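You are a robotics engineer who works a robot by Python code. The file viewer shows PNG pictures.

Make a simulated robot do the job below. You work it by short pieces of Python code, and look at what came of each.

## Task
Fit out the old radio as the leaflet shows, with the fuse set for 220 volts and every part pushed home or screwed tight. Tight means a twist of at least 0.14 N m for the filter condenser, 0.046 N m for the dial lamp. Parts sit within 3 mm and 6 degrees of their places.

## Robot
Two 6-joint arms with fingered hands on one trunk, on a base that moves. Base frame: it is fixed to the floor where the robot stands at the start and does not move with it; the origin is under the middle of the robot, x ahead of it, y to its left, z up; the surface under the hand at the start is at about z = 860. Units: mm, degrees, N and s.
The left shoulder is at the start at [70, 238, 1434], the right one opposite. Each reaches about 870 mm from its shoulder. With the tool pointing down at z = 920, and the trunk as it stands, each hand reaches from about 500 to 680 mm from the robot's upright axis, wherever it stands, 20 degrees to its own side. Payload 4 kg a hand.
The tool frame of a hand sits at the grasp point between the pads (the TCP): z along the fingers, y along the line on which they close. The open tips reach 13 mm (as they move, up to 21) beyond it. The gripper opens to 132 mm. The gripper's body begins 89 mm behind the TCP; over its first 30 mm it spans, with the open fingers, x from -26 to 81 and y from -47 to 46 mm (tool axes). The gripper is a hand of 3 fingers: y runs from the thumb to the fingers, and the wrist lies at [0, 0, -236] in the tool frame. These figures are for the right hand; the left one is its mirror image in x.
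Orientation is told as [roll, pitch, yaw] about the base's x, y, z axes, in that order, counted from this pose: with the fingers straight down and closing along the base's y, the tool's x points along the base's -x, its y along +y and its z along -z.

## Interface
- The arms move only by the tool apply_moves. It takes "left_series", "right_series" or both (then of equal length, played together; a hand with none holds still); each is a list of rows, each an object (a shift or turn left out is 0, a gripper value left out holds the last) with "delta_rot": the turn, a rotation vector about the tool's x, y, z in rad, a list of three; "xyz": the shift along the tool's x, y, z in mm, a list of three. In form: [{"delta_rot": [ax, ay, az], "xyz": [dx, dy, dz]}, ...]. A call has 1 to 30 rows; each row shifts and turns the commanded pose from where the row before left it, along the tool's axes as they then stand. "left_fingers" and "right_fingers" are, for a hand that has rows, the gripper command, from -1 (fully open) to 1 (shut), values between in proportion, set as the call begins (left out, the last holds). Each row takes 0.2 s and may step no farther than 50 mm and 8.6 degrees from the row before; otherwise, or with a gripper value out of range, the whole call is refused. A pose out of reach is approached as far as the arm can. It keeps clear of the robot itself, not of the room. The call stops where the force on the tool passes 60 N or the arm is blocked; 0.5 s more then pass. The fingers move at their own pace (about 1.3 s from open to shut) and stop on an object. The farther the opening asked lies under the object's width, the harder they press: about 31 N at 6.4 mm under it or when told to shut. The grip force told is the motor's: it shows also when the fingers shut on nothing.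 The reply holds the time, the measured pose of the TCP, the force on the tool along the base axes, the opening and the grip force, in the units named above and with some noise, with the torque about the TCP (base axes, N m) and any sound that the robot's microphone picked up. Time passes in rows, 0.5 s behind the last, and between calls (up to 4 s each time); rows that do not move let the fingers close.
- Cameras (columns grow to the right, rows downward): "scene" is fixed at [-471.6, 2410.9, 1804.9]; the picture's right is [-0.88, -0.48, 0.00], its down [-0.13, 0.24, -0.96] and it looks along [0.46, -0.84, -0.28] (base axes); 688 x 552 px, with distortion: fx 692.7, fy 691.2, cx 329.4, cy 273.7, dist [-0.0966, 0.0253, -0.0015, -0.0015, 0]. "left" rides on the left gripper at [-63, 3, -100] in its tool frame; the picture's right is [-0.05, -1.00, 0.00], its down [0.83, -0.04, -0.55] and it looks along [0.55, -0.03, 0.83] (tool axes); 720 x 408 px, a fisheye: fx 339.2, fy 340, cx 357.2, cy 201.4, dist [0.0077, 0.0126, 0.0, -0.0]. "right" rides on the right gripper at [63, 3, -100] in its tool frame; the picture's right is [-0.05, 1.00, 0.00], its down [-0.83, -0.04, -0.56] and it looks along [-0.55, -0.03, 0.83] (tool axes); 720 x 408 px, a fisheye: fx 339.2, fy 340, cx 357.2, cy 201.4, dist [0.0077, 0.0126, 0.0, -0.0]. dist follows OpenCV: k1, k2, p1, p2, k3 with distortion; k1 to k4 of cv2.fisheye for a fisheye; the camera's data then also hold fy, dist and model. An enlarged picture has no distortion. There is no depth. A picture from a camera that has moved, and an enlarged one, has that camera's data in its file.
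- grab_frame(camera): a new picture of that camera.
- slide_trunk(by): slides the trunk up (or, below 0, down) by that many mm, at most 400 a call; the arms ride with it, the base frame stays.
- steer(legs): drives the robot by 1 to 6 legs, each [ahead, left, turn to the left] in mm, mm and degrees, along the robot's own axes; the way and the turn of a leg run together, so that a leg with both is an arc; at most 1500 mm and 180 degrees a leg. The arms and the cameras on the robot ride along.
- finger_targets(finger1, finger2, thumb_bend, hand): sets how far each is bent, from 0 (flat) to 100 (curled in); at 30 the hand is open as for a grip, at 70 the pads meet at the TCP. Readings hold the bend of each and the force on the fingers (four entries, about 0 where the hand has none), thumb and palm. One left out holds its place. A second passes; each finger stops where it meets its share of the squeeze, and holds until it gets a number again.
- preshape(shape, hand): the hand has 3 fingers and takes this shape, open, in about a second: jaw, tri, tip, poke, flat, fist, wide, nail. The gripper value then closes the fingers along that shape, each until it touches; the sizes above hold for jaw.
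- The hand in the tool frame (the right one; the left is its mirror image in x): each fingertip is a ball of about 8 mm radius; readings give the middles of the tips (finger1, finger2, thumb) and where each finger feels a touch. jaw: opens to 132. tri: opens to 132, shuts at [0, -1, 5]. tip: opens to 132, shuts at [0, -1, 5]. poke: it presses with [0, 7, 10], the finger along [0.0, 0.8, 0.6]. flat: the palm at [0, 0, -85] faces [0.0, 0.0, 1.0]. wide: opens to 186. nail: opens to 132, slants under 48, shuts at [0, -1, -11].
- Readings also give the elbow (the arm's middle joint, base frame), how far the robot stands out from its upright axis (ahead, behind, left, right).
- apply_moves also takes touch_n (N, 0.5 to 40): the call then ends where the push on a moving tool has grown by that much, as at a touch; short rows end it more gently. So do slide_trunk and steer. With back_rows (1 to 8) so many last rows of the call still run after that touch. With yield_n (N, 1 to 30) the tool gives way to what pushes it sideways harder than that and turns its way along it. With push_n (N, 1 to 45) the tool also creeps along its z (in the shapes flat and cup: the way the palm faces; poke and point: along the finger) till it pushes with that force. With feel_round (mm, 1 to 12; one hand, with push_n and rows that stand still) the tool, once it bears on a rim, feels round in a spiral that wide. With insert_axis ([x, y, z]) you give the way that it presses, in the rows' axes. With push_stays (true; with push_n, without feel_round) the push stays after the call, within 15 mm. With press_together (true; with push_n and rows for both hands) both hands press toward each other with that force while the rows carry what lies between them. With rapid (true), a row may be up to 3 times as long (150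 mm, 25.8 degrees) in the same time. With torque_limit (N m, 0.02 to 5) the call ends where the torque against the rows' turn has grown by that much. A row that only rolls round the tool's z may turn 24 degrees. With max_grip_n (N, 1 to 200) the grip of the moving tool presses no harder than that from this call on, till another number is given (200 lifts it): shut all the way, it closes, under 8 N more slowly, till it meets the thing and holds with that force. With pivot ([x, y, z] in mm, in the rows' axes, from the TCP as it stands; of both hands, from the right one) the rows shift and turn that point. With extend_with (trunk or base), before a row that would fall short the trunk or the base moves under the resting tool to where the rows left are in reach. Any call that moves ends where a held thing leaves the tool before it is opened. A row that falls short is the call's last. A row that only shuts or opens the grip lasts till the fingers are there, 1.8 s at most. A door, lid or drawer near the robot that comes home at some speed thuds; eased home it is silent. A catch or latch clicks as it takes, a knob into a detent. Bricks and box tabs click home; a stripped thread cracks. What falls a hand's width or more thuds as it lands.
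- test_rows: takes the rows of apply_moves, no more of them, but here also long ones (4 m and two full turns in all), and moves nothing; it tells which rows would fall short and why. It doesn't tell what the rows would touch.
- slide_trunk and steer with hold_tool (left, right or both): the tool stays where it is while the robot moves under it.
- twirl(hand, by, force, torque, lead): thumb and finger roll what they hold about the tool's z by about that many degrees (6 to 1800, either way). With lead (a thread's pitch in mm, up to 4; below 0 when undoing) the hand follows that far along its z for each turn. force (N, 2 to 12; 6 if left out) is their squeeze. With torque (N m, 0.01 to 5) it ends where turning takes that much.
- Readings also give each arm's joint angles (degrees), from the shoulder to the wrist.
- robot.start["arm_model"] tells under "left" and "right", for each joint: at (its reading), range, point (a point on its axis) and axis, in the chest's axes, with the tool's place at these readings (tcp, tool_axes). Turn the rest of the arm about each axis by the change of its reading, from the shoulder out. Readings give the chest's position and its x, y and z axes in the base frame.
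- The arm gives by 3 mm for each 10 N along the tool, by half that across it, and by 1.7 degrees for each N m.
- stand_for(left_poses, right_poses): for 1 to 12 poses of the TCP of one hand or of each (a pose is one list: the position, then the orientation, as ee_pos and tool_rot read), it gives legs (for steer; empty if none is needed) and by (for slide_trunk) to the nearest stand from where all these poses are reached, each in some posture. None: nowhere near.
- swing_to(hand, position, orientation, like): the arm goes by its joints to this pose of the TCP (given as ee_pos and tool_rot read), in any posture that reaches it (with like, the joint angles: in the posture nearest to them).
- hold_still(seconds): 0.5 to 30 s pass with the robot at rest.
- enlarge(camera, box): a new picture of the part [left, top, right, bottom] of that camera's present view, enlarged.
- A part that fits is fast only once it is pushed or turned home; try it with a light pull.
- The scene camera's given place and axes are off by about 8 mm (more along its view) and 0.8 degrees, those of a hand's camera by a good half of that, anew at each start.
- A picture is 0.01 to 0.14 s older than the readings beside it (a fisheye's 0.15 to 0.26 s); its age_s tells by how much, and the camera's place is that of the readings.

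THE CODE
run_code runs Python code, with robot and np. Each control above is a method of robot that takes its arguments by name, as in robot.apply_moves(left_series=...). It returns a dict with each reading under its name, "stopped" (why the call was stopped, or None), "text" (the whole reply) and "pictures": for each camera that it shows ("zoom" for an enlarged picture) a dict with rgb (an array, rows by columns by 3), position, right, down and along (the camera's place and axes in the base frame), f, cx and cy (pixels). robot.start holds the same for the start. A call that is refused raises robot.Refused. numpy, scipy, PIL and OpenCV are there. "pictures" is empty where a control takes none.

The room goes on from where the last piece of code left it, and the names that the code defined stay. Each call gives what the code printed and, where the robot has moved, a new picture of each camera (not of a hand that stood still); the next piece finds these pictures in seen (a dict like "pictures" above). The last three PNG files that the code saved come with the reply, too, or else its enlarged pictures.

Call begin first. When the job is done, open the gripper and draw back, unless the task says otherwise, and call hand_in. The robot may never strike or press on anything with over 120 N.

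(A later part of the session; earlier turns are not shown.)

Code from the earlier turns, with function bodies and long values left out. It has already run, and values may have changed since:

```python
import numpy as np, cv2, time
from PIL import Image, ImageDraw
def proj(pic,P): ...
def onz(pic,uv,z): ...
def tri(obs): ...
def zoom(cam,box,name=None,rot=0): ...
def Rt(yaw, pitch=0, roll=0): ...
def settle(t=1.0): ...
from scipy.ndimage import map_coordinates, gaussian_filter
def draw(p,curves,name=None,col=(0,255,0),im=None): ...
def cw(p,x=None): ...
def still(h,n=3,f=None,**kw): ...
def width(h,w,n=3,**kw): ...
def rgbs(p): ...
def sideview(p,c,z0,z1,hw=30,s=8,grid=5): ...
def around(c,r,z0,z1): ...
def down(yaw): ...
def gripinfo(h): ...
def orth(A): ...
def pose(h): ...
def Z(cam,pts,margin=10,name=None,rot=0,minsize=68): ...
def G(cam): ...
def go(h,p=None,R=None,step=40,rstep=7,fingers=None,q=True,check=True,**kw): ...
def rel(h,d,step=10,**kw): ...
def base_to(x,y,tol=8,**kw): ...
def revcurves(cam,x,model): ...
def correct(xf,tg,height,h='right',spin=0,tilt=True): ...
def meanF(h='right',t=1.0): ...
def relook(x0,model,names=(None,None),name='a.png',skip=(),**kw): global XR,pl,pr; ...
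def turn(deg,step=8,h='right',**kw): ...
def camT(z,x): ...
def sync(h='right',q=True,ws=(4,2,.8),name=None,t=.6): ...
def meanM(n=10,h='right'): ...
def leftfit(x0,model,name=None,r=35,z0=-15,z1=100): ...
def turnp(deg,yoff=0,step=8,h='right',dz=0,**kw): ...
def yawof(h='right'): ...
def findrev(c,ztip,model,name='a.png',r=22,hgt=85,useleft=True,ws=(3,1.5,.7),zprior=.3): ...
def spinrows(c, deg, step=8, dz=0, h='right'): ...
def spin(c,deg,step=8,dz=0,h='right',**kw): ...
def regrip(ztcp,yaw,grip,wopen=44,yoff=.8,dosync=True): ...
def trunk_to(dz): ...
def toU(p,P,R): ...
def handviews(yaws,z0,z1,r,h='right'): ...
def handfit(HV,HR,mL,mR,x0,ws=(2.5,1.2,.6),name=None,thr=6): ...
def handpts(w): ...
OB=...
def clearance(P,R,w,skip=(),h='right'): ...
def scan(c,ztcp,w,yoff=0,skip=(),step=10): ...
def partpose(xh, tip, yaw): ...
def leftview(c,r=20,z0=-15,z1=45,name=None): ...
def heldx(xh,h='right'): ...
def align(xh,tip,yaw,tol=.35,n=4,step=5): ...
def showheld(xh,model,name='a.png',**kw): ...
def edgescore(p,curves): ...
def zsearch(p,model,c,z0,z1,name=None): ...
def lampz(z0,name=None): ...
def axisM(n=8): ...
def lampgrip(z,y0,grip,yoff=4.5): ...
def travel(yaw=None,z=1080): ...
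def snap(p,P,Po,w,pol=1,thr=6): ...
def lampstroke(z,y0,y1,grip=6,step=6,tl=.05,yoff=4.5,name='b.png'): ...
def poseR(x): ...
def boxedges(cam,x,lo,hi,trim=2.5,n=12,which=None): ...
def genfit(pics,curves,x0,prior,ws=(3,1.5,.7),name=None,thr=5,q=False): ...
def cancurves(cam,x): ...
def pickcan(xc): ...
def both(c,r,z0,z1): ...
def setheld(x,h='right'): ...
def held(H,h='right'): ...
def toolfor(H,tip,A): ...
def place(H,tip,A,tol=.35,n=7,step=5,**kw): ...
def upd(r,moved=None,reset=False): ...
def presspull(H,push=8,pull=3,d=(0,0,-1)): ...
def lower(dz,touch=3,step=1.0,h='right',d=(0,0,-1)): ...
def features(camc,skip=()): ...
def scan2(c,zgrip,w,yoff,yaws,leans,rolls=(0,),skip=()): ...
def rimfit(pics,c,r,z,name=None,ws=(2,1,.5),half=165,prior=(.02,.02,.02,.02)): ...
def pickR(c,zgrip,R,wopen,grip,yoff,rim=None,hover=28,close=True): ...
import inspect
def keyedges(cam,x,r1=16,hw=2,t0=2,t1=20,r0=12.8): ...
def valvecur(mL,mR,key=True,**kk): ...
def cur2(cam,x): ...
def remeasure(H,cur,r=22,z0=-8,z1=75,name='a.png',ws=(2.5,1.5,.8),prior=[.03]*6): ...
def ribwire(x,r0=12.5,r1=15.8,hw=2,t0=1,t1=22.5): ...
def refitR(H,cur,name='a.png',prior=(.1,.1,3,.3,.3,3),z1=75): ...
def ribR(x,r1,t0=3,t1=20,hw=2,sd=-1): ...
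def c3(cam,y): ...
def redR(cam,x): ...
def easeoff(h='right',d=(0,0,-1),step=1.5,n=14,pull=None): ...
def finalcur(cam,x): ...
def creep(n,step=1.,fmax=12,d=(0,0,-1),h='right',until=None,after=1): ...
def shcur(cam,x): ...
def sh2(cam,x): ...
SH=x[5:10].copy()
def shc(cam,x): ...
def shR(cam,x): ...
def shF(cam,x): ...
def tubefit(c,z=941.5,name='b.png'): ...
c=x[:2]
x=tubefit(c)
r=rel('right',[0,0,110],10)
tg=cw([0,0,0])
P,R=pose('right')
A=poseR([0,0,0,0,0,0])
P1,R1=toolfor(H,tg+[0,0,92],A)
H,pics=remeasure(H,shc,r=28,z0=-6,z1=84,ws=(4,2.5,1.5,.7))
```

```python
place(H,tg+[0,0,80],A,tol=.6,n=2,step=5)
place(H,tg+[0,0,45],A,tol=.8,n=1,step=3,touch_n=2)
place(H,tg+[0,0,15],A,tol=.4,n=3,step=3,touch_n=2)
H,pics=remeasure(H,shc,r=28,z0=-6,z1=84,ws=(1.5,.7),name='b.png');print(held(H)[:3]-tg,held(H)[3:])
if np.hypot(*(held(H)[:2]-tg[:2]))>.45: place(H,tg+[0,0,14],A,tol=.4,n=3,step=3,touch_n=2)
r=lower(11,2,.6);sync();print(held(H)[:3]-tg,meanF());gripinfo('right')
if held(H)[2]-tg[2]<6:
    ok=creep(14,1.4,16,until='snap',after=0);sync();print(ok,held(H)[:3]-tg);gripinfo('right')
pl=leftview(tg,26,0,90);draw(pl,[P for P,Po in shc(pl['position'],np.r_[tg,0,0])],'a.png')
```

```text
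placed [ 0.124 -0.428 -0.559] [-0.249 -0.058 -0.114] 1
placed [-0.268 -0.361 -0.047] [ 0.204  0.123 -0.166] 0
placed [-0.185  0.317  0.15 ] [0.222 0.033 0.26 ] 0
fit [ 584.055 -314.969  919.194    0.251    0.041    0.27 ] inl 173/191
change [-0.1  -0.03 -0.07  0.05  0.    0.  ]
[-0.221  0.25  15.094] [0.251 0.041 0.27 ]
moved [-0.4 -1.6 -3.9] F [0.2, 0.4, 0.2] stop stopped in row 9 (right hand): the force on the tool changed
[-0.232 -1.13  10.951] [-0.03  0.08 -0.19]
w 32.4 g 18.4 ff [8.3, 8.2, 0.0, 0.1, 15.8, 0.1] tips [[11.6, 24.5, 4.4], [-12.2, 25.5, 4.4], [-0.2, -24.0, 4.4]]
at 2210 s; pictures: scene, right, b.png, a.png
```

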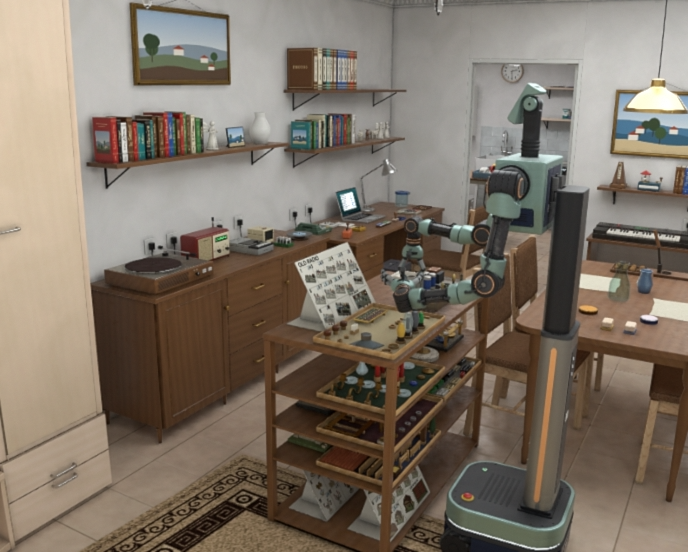

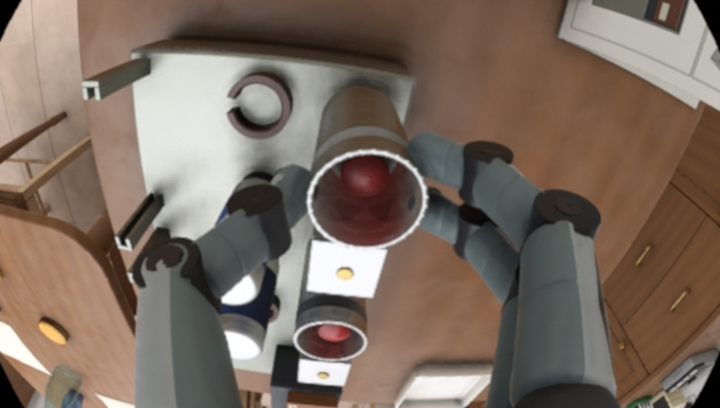

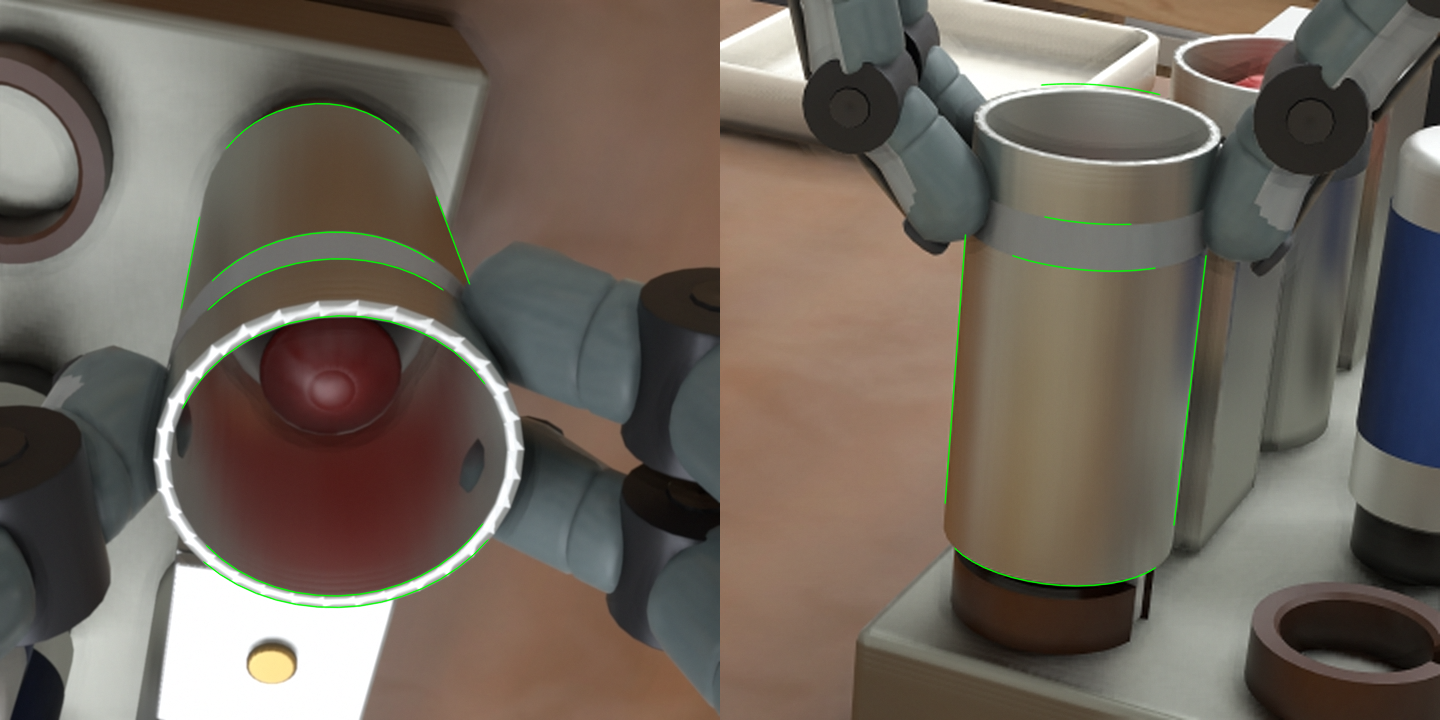

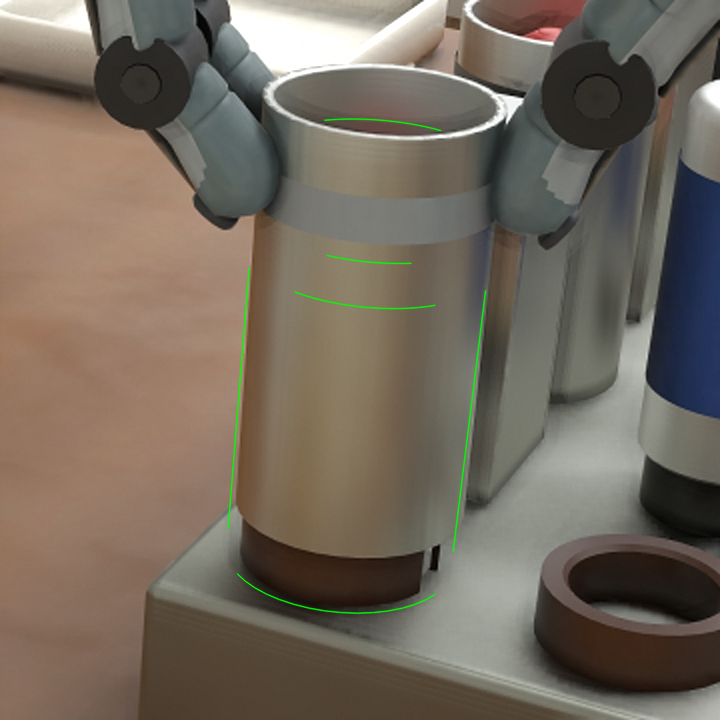

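```python
def seat(H,tg,A,z0,zin,touch=2,tries=5,tol=.35,step=.6):
    # hover at z0 over the place, go down; on a touch above zin lift, re-centre and try again
    off=np.zeros(3)
    for k in range(tries):
        place(H,tg+[0,0,z0]+off,A,tol=tol,n=4,step=2,touch_n=3)
        r=lower(held(H)[2]-tg[2]-zin+1,touch,step);sync();e=held(H)[:3]-tg;print('try',k,e)
        if e[2]<zin+1.2: return True
        rel('right',[0,0,2],check=False);sync();off=np.r_[off[:2]-.5*e[:2],0]
    return False
rel('right',[0,0,2],check=False);sync()
ok=seat(H,tg,A,12.5,6)
if ok:
    r=lower(4,2,.6)
    ok=creep(14,1.4,16,until='snap',after=0);sync();print(ok,held(H)[:3]-tg);gripinfo('right')
pl=leftview(tg,26,0,90);draw(pl,[P for P,Po in shc(pl['position'],np.r_[tg,0,0])],'a.png')
```

```text
placed [-0.266  0.073  0.559] [0.224 0.033 0.281] 0
moved [-0.6 -0.3 -0.8] F [-0.1, 0.5, 0.0] stop stopped in row 8 (right hand): the force on the tool changed
try 0 [-0.072 -0.197 11.577]
placed [0.034 0.161 0.583] [0.133 0.024 0.309] 0
moved [ 0.   0.2 -8.1] F [0.4, 0.0, 0.1] stop 
try 1 [0.508 0.803 4.816]
moved [-0.1  0.  -4. ] F [0.2, 0.9, -0.5] stop 
0 [0.2 0.6 1.7] z 974.5 w 32.5
1 [-0.5 -0.   4. ] z 974.3 w 32.5
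2 [-1.8 -0.5  8.6] z 974.4 w 33.1
3 [-2.2  0.1 10.7] z 974.2 w 32.8
4 [-3.1  0.5 12.3] z 973.0 w 33.3
5 [-3.6 -0.2 13.8] z 972.8 w 33.7
6 [-4.  -0.4 15.7] z 972.6 w 33.7
7 [-3.5 -0.3 17.2] z 972.9 w 33.7
False [ 1.267  0.687 -1.882]
w 33.7 g 17.8 ff [9.6, 9.2, 0.0, 0.0, 21.2, 0.1] tips [[11.7, 23.4, 5.2], [-13.3, 25.0, 4.5], [0.1, -25.0, 4.2]]
at 2234 s; pictures: scene, right, a.png
```

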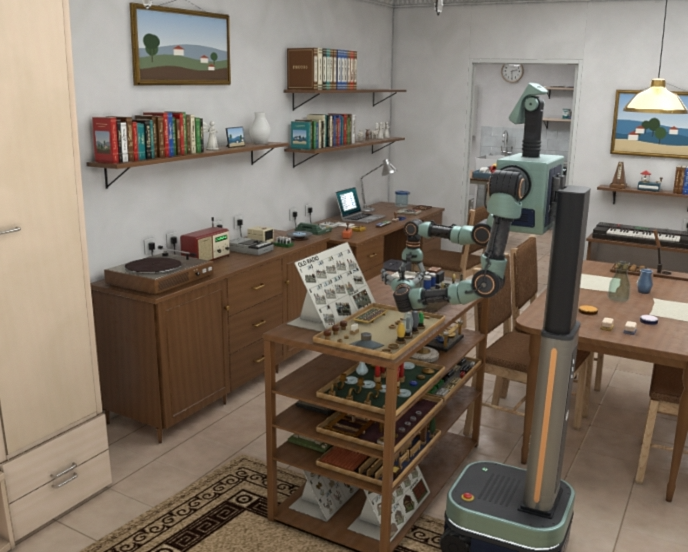

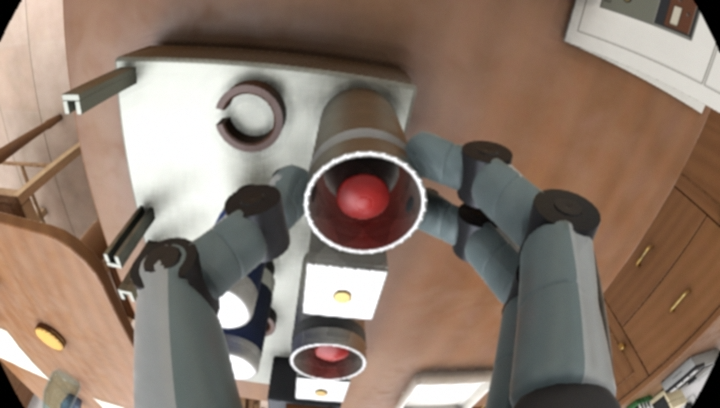

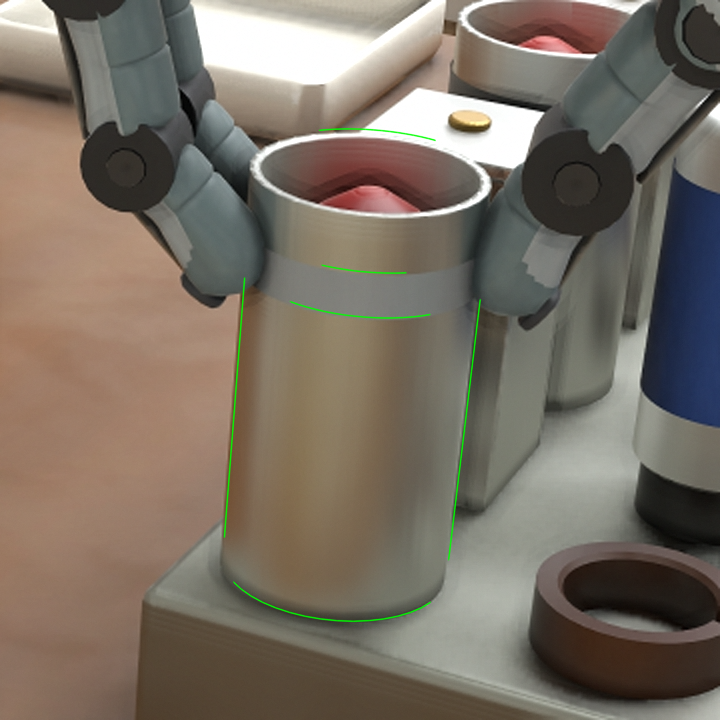

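```python
F=easeoff(n=12)
g=G('left');Image.fromarray(g['rgb']).save('c.png')
zoom('left',[0,95,120,190],'a.png');zoom('left',[105,70,225,160],'b.png')
```

```text
eased 8 [-0.2  0.  -0.2]
at 2244 s; pictures: scene, c.png, a.png, b.png
```

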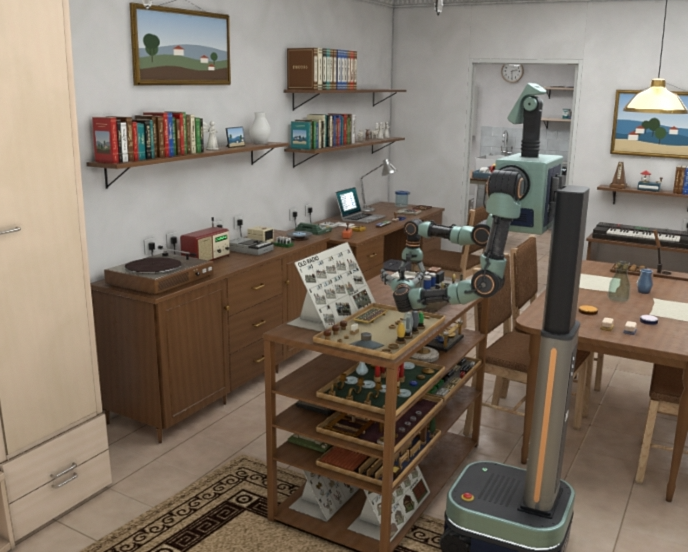

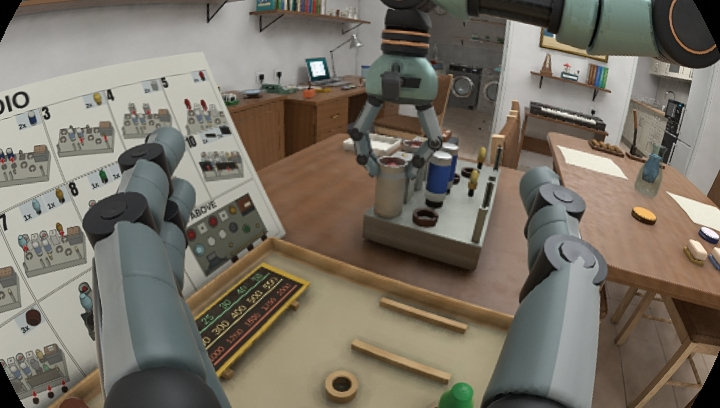

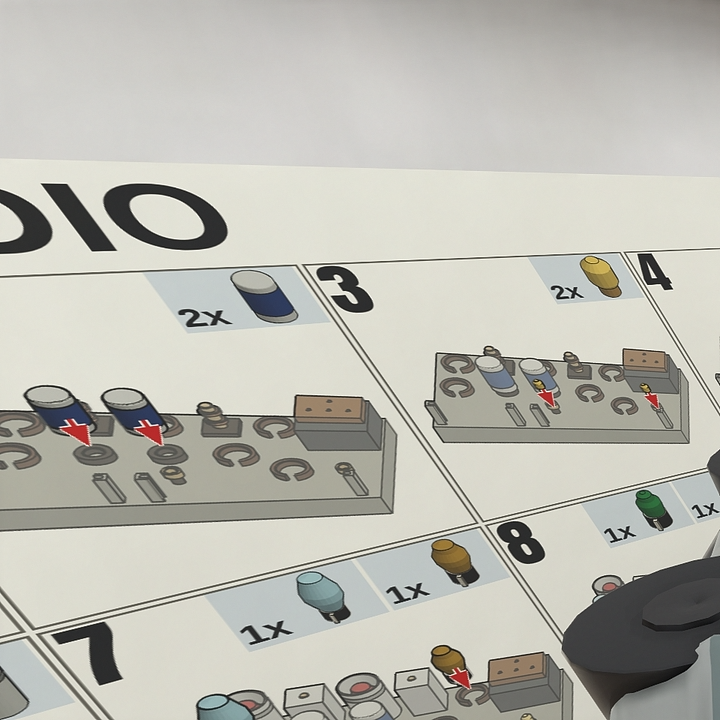

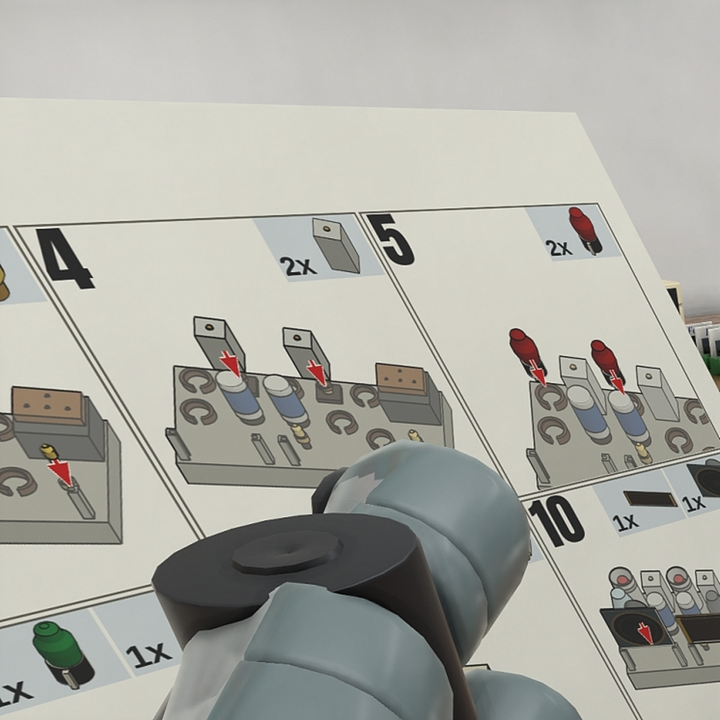

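```python
rel('right',[0,0,-2],check=False);print(meanF(),meanM())
r=spin(tg,28,4,torque_limit=.12);print(r['stopped'],meanF(),meanM(),yawof())
r=spin(tg,-56,4,torque_limit=.12);print(r['stopped'],meanF(),meanM(),yawof())
r=spin(tg,28,4,torque_limit=.12);print(r['stopped'],meanF(),meanM(),yawof())
F=easeoff(n=6)
for i in range(3):
    rel('right',[0,0,.8],check=False);print(meanF(t=.5))
r=lower(5,2.5,.6);print(meanF())
width('right',50,5);r=rel('right',[0,0,30],3,touch_n=4);print(r['stopped'])
go('right',[tg[0],tg[1],1040],Rt(-90,0))
pics=both(tg,26,0,90)
x=genfit(pics,shc,np.r_[tg,0,0],[.1]*5,ws=(2,1,.6),name='a.png',thr=3);print(x[:3]-tg)
OB['red1']=('cyl',0,0,20.5,77)
```

```text
[-0.14  0.36  1.47] (array([ 0.014, -0.034,  0.015]), array([-0.17 ,  0.595,  1.912]))
None [-0.64  0.12  2.71] (array([-0.015, -0.027,  0.024]), array([-0.295,  0.057,  2.965])) -107.80191552376891
None [0.46 0.16 2.93] (array([-0.017, -0.007, -0.033]), array([ 0.092, -0.112,  2.988])) -51.4076279464606
None [-0.14 -0.1   2.4 ] (array([-0.008,  0.021,  0.02 ]), array([-0.333, -0.006,  2.273])) -79.50136561422926
eased 1 [-0.1  0.3 -0.6]
[-0.18 -0.13 -0.59]
[-0.25 -0.03 -0.58]
[-0.29 -0.18 -0.22]
moved [ 0.7  0.1 -3.9] F [0.1, -0.3, -0.4] stop stopped in row 9 (right hand): the force on the tool changed
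[0.19 0.23 0.2 ]
None
fit [ 584.098 -314.962  903.979    0.048    0.07 ] inl 177/202
[-0.179  0.257 -0.121]
at 2291 s; pictures: scene, right, a.png
```

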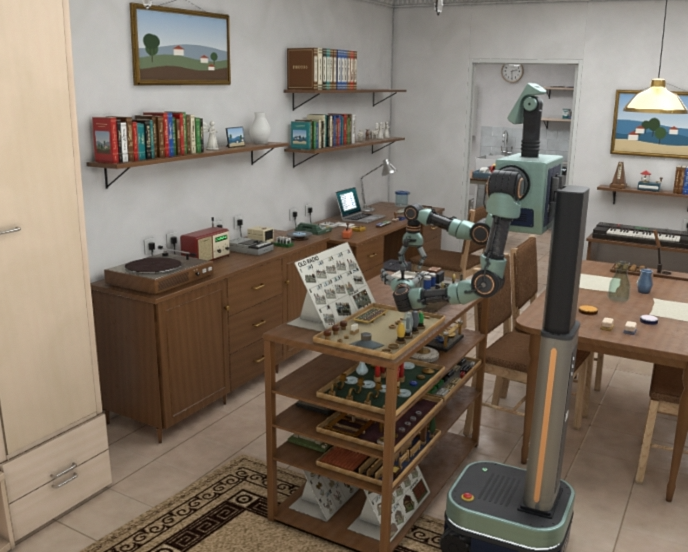

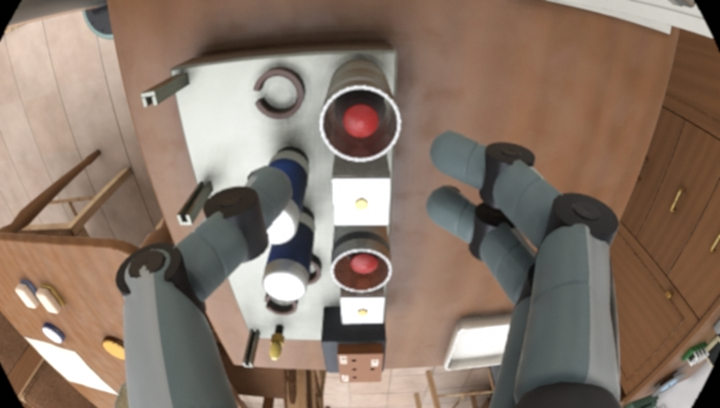

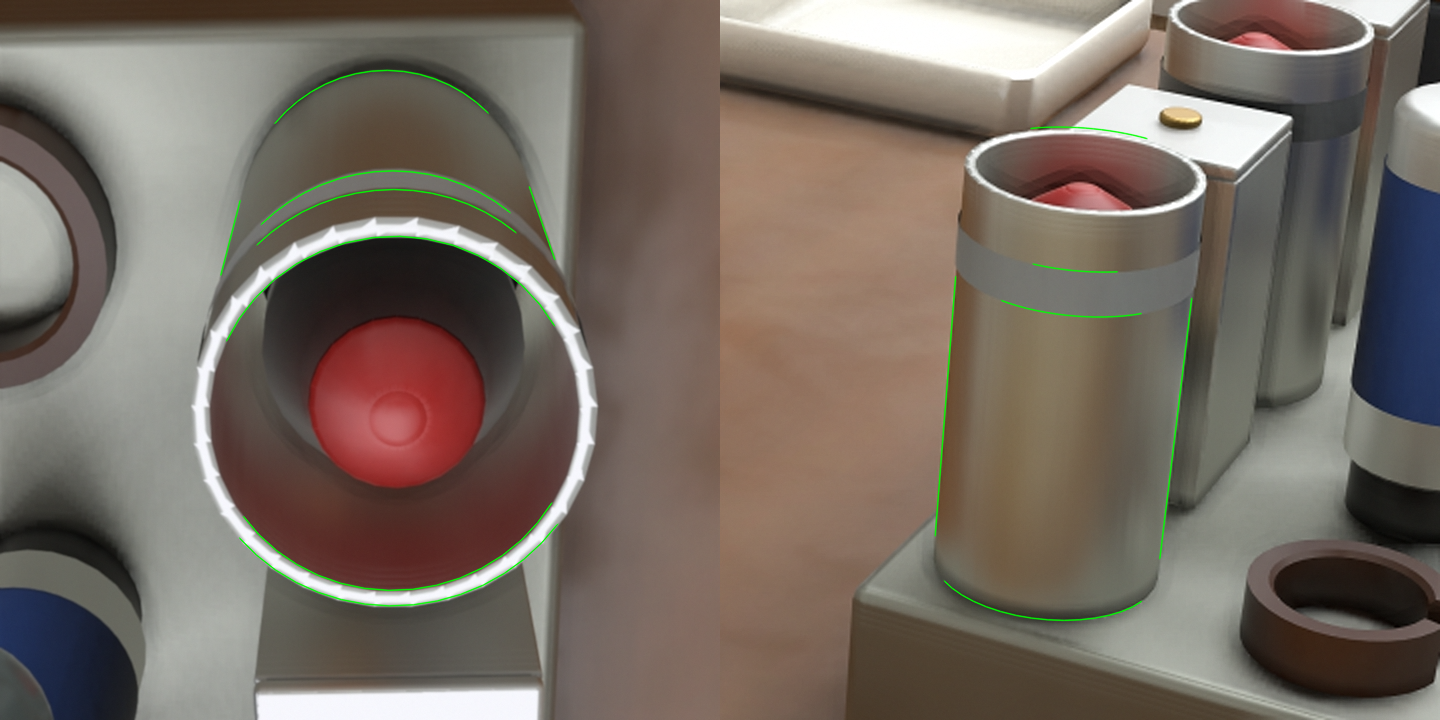

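```python
go('right',[560,-325,1085],down(-90));travel(-90,1085)
base_to(-59,360)
VP={'amber':(438,137),'glass':(435,75),'grey':(433,12),'green':(430,-49)}
SV={k:[] for k in VP}
for (px,py,pz,yw) in ((490,90,1050,-180),(490,-20,1040,-180),(440,-10,1030,0),(450,70,1030,0)):
    go('right',[px,py,pz],down(yw));settle(.7)
    for k,c in VP.items():
        p=Z('right',around(c,27,866,968 if k=='glass' else 948),0)
        if p is not None: SV[k].append(p)
for n,ks in (('a.png',('amber','glass')),('b.png',('grey','green'))):
    Image.fromarray(np.vstack([np.hstack([cv2.resize(p['rgb'],(360,360),interpolation=cv2.INTER_AREA) for p in SV[k]]) for k in ks])).save(n)
```

```text
base [-60.2, 355.2, -0.1]
Traceback (most recent call last):
  File "code152", line 6, in <module>
    go('right',[px,py,pz],down(yw));settle(.7)
    ~~^^^^^^^^^^^^^^^^^^^^^^^^^^^^^
  File "code45", line 48, in go
    if check: chk(h,rows if len(rows)<=30 else mkrows(p0,Ra,p,Rb,n=30))
              ~~~^^^^^^^^^^^^^^^^^^^^^^^^^^^^^^^^^^^^^^^^^^^^^^^^^^^^^^
  File "code20", line 8, in chk
    if not t.startswith('every row'): raise RuntimeError(t)
                                      ^^^^^^^^^^^^^^^^^^^^^
RuntimeError: right hand would fall short: row 13, 14, 15, 16, 17, 18, 19, 20, 21, 22, 23, 24, 25, 26 (row 13: joint 6 at its end (1 is at the shoulder); short by 2.0 mm and 5.0 degrees; another posture of the arm reaches the last pose; with extend_with the robot looks for a place from which the rows are in reach)
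right fingertips at the last pose, as now bent (base frame): [[429.0, 24.0, 1025.0], [453.0, 24.0, 1024.0], [441.0, -43.0, 1026.0]]
at 2303 s; pictures: scene, right, left, 5177_zoom.png, 5179_zoom.png, 5181_zoom.png
```

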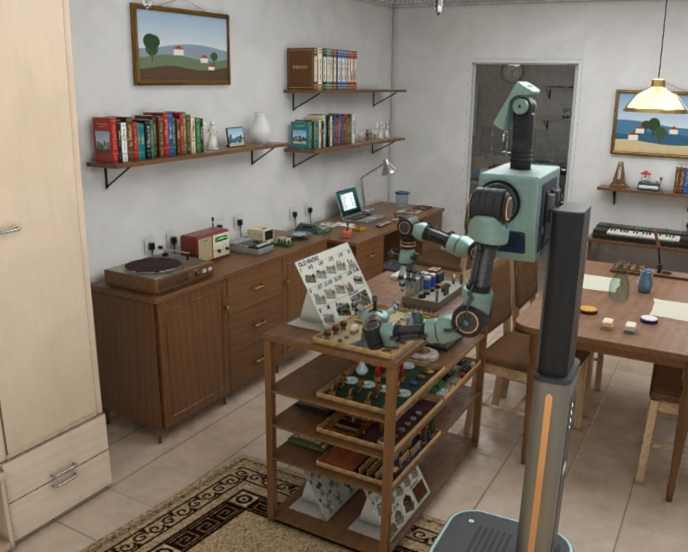

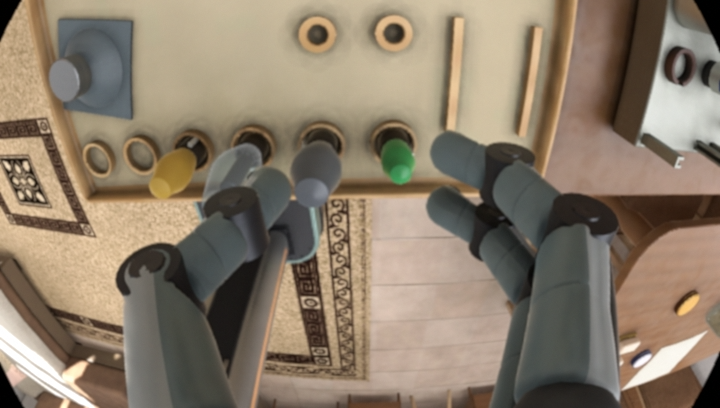

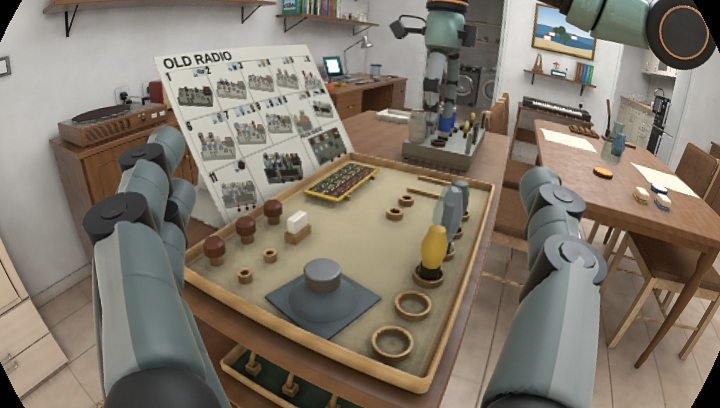

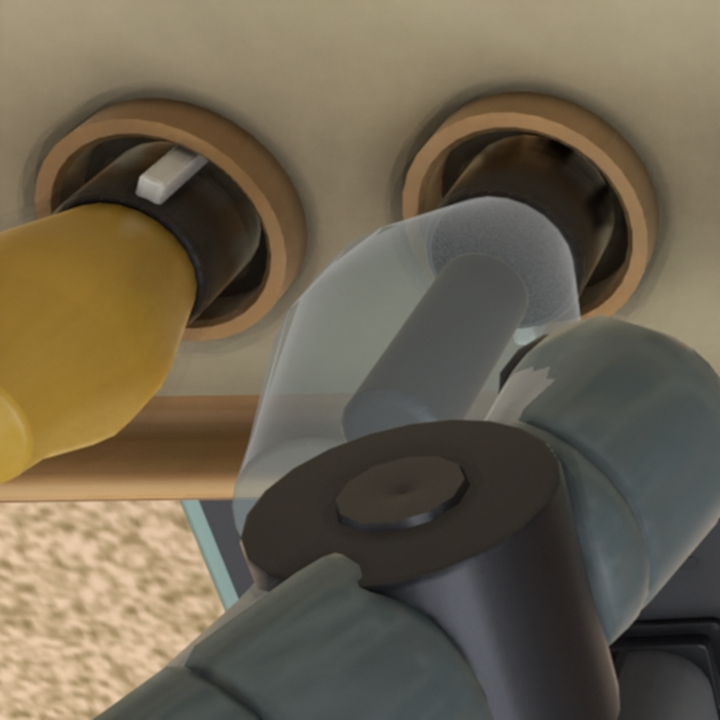

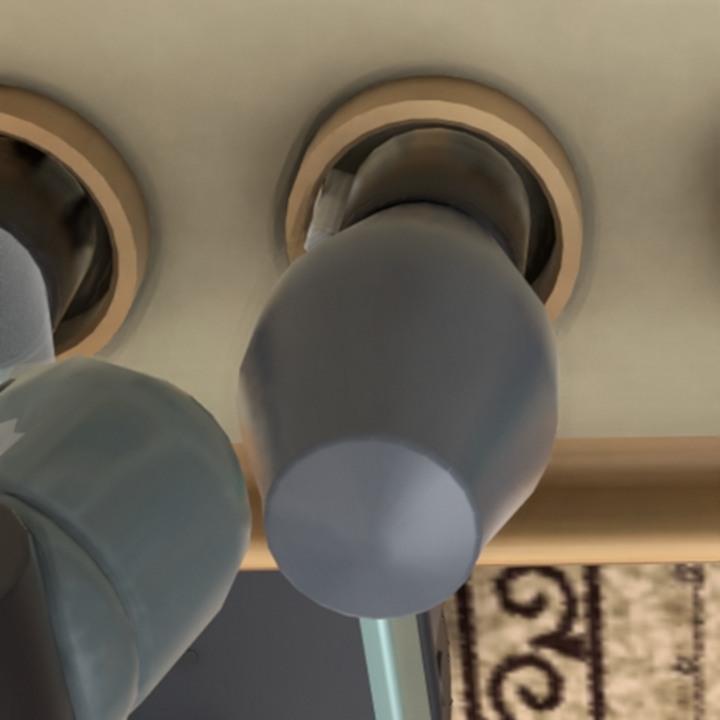

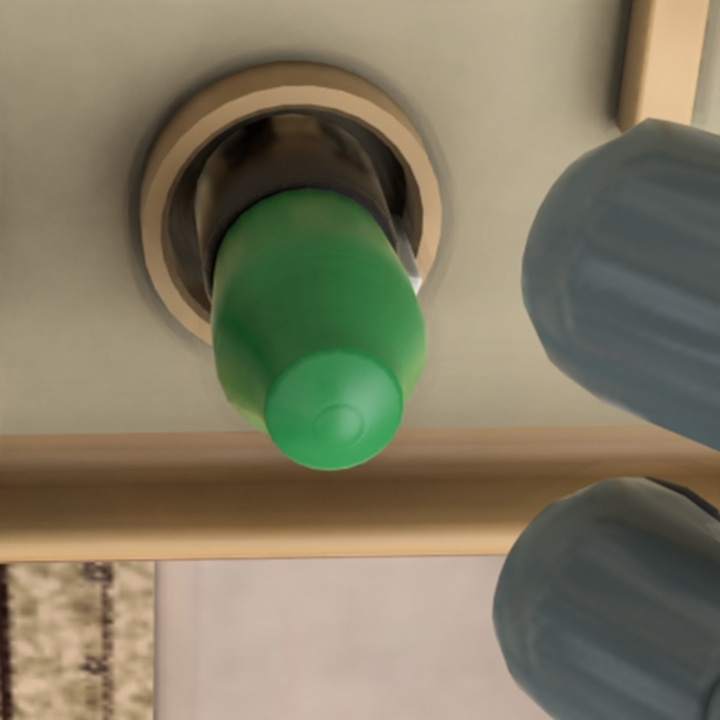

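```python
for (px,py,pz,yw) in ((470,-40,1030,-90),(450,-20,1020,0),(450,80,1030,0)):
    go('right',[px,py,pz],down(yw));settle(.7)
    for k,c in VP.items():
        p=Z('right',around(c,27,866,968 if k=='glass' else 948),0)
        if p is not None: SV[k].append(p)
for n,ks in (('a.png',('amber','glass')),('b.png',('grey','green'))):
    Image.fromarray(np.vstack([np.hstack([cv2.resize(p['rgb'],(360,360),interpolation=cv2.INTER_AREA) for p in SV[k]]) for k in ks])).save(n)
print({k:len(v) for k,v in SV.items()})
```

```text
{'amber': 4, 'glass': 4, 'grey': 5, 'green': 5}
at 2312 s; pictures: scene, right, a.png, b.png
```

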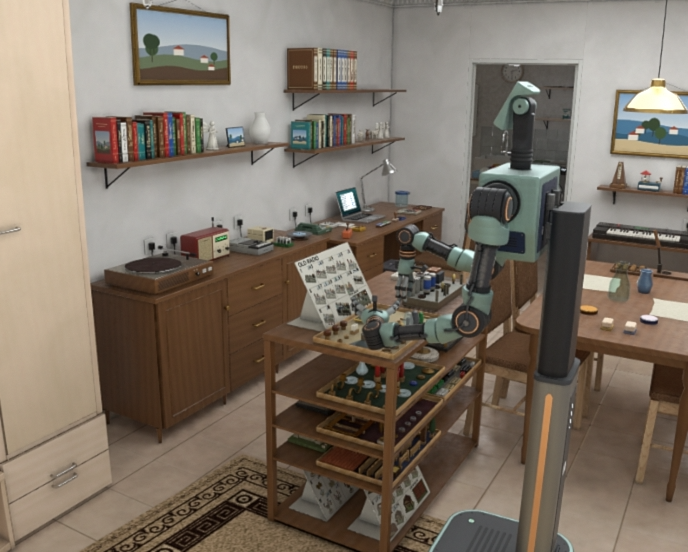

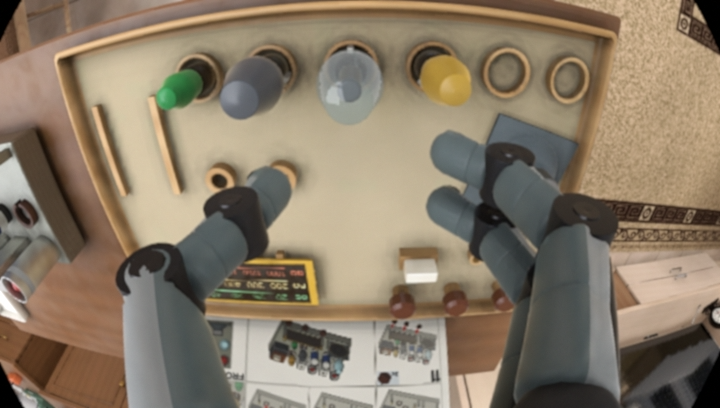

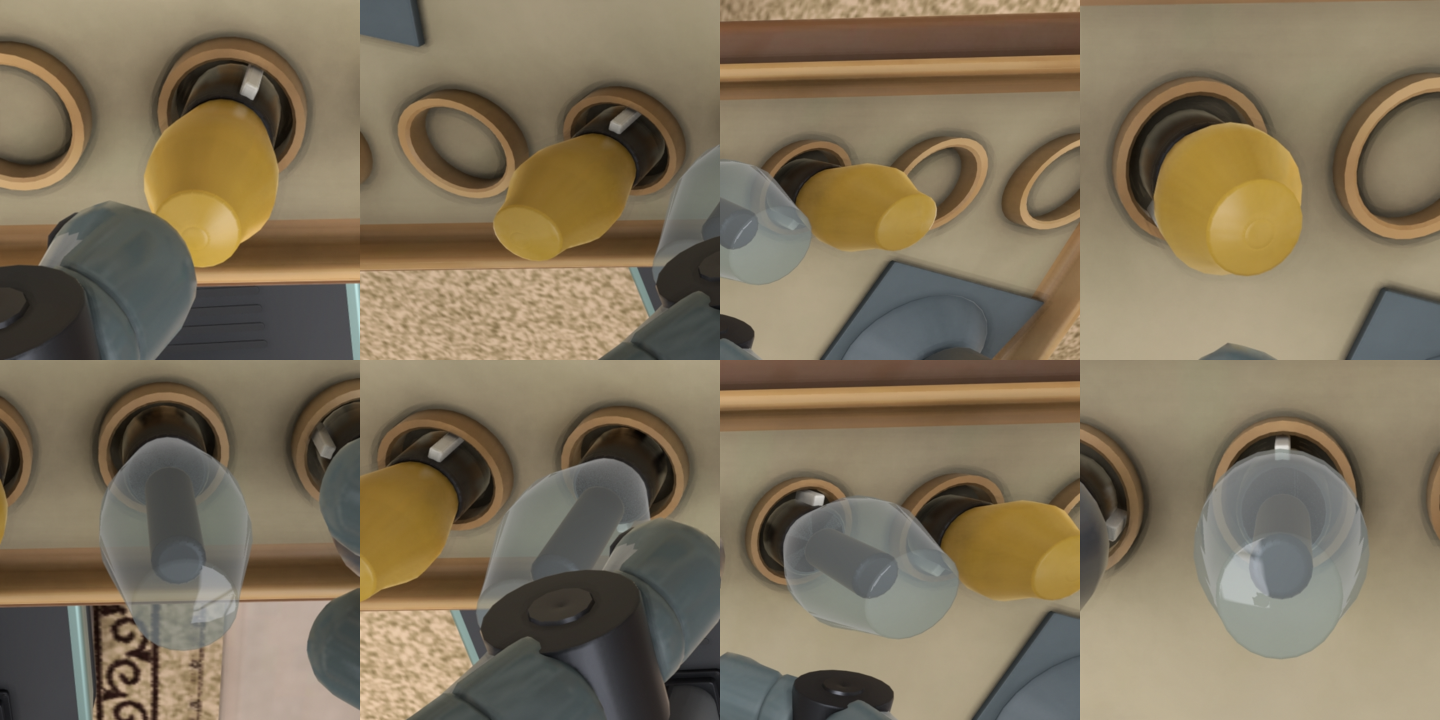

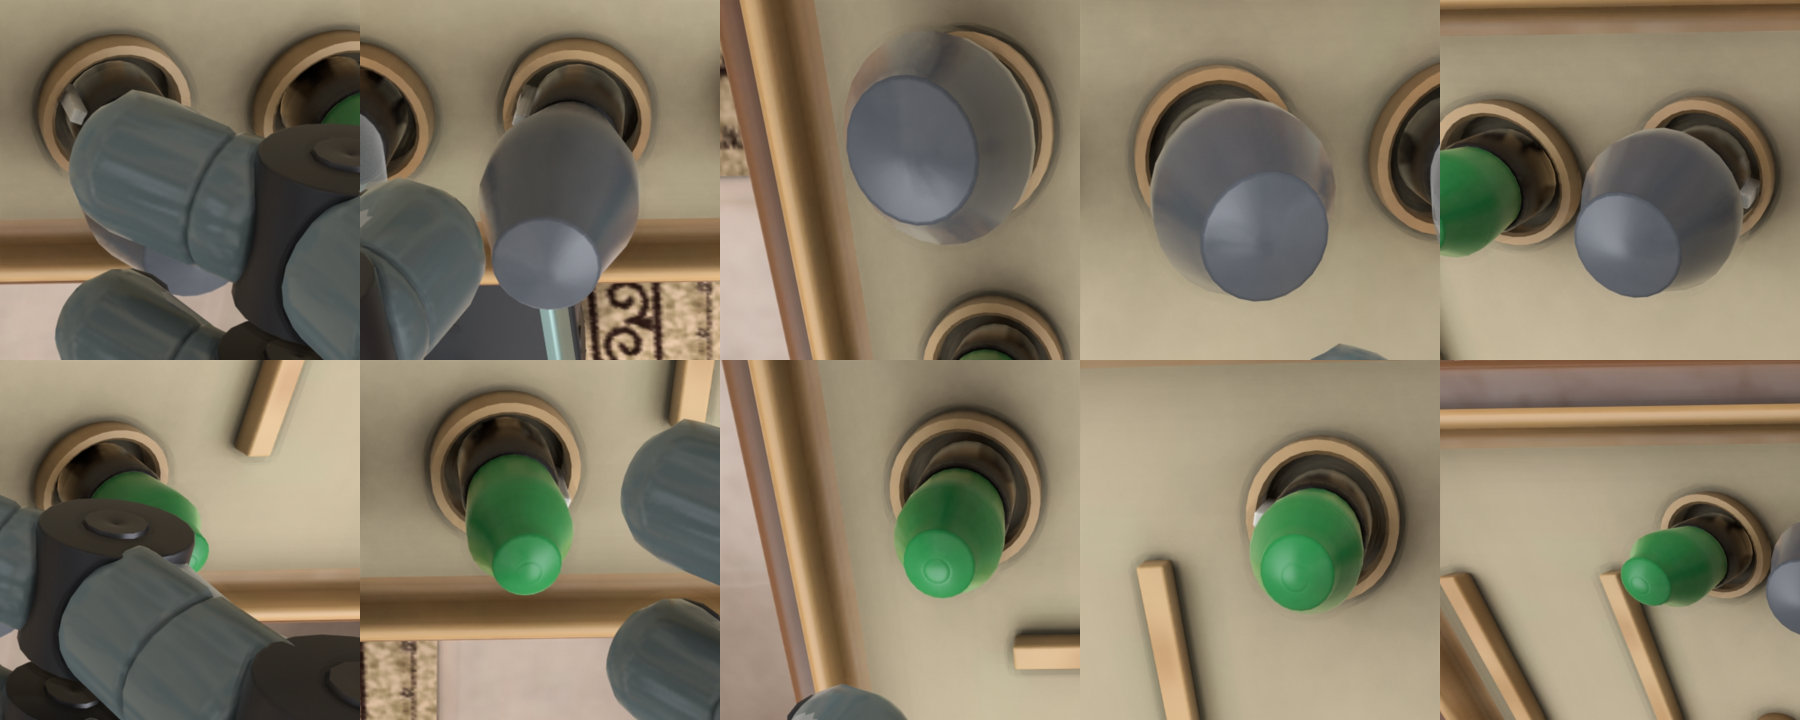

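```python
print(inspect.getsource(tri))
def tri2(pl):
    Am=np.zeros((3,3));b=np.zeros(3)
    for p,uv in pl:
        uv=np.array(uv,float)*[p['rgb'].shape[1]/360,p['rgb'].shape[0]/360]
        d=onz(p,uv,900)-p['position'];d/=np.linalg.norm(d);M=np.eye(3)-np.outer(d,d);Am+=M;b+=M@p['position']
    return np.linalg.solve(Am,b)
RIM={'amber':[(0,(201,229)),(1,(168,233)),(2,(186,222)),(3,(177,228))],'glass':[(0,(185,245)),(2,(185,235)),(3,(201,238))],'grey':[(1,(186,264)),(2,(192,149)),(3,(184,236)),(4,(188,245))],'green':[(1,(167,205)),(2,(218,204)),(3,(217,213)),(4,(206,218))]}
KT={'amber':[(0,(248,92)),(1,(258,127))],'glass':[(2,(97,139)),(3,(202,94))],'grey':[(0,(78,117)),(4,(306,199)),(1,(159,121))],'green':[(1,(207,143)),(3,(180,158))]}
VT={}
for k in VP:
    c=tri2([(SV[k][i],uv) for i,uv in RIM[k]])
    r0={'amber':9.5,'glass':13,'grey':11.5,'green':7.5}[k]
    x=rimfit([SV[k][i] for i,uv in RIM[k] if not (k=='amber' and i==0)],c,r0,c[2],k[:4]+'.png' if k!='green' else None,ws=(2.5,1.5,.7),half=165)
    ka=[np.degrees(np.arctan2(*(onz(SV[k][i],np.array(uv)*[SV[k][i]['rgb'].shape[1]/360,SV[k][i]['rgb'].shape[0]/360],888.5)[:2]-x[:2])[::-1])) for i,uv in KT[k]]
    print(k,c,x,np.round(ka,1),tri2([(SV[k][i],uv) for i,uv in KT[k]]));VT[k]=(x,np.mean(np.unwrap(ka,period=360)))
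```

```text
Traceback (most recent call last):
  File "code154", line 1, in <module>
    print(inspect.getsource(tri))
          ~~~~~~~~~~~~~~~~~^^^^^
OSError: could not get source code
at 2312 s; pictures: none, as the robot has not moved
```

```python
def tri2(pl):
    Am=np.zeros((3,3));b=np.zeros(3)
    for p,uv in pl:
        uv=np.array(uv,float)*[p['rgb'].shape[1]/360,p['rgb'].shape[0]/360]
        d=onz(p,uv,900)-p['position'];d/=np.linalg.norm(d);M=np.eye(3)-np.outer(d,d);Am+=M;b+=M@p['position']
    return np.linalg.solve(Am,b)
RIM={'amber':[(0,(201,229)),(1,(168,233)),(2,(186,222)),(3,(177,228))],'glass':[(0,(185,245)),(2,(185,235)),(3,(201,238))],'grey':[(1,(186,264)),(2,(192,149)),(3,(184,236)),(4,(188,245))],'green':[(1,(167,205)),(2,(218,204)),(3,(217,213)),(4,(206,218))]}
KT={'amber':[(0,(248,92)),(1,(258,127))],'glass':[(2,(97,139)),(3,(202,94))],'grey':[(0,(78,117)),(4,(306,199)),(1,(159,121))],'green':[(1,(207,143)),(3,(180,158))]}
VT={}
for k in VP:
    c=tri2([(SV[k][i],uv) for i,uv in RIM[k]])
    r0={'amber':9.5,'glass':13,'grey':11.5,'green':7.5}[k]
    pp=[SV[k][i] for i,uv in RIM[k] if not (k=='amber' and i==0)]
    x=rimfit(pp,c,r0,c[2],None,ws=(2.5,1.5,.7),half=165)
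    if k=='glass': Image.fromarray(np.hstack([cv2.resize(draw(p,[P for P,Po in revcurves(p['position'],np.r_[x[:3],0,0],[('far',x[3],0,165)])]),(600,600)) for p in pp])).save('a.png')
    ka=[np.degrees(np.arctan2(*(onz(SV[k][i],np.array(uv)*[SV[k][i]['rgb'].shape[1]/360,SV[k][i]['rgb'].shape[0]/360],888.5)[:2]-x[:2])[::-1])) for i,uv in KT[k]]
    print(k,c,x,np.round(ka,1),tri2([(SV[k][i],uv) for i,uv in KT[k]]));VT[k]=(x,np.mean(np.unwrap(ka,period=360)))
pl=Z('left',around([435,75],28,866,970),0);Image.fromarray(sideview(pl,VT['glass'][0],860,975,28,7,5)).save('b.png')
pl=Z('left',around([438,137],28,866,950),0);Image.fromarray(sideview(pl,VT['amber'][0],860,955,28,7,5)).save('c.png')
```

```text
fit [439.63  136.989 937.715   9.78 ] inl 23/35
amber [439.216 137.424 937.481] [439.63  136.989 937.715   9.78 ] [-28.6 -39.1] [449.384 131.423 879.331]
fit [436.911  75.785 964.543  12.246] inl 25/32
glass [437.074  75.174 963.013] [436.911  75.785 964.543  12.246] [-176. -178.] [422.19   75.262 887.171]
fit [434.928  13.15  950.275  11.692] inl 32/54
grey [434.676  13.398 949.197] [434.928  13.15  950.275  11.692] [66.7 73.5 60.8] [440.011  26.89  884.553]
fit [432.588 -48.967 926.053   7.873] inl 27/59
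green [432.12  -49.029 924.869] [432.588 -48.967 926.053   7.873] [ -99.5 -113.2] [427.943 -63.585 883.757]
at 2312 s; pictures: a.png, b.png, c.png
```

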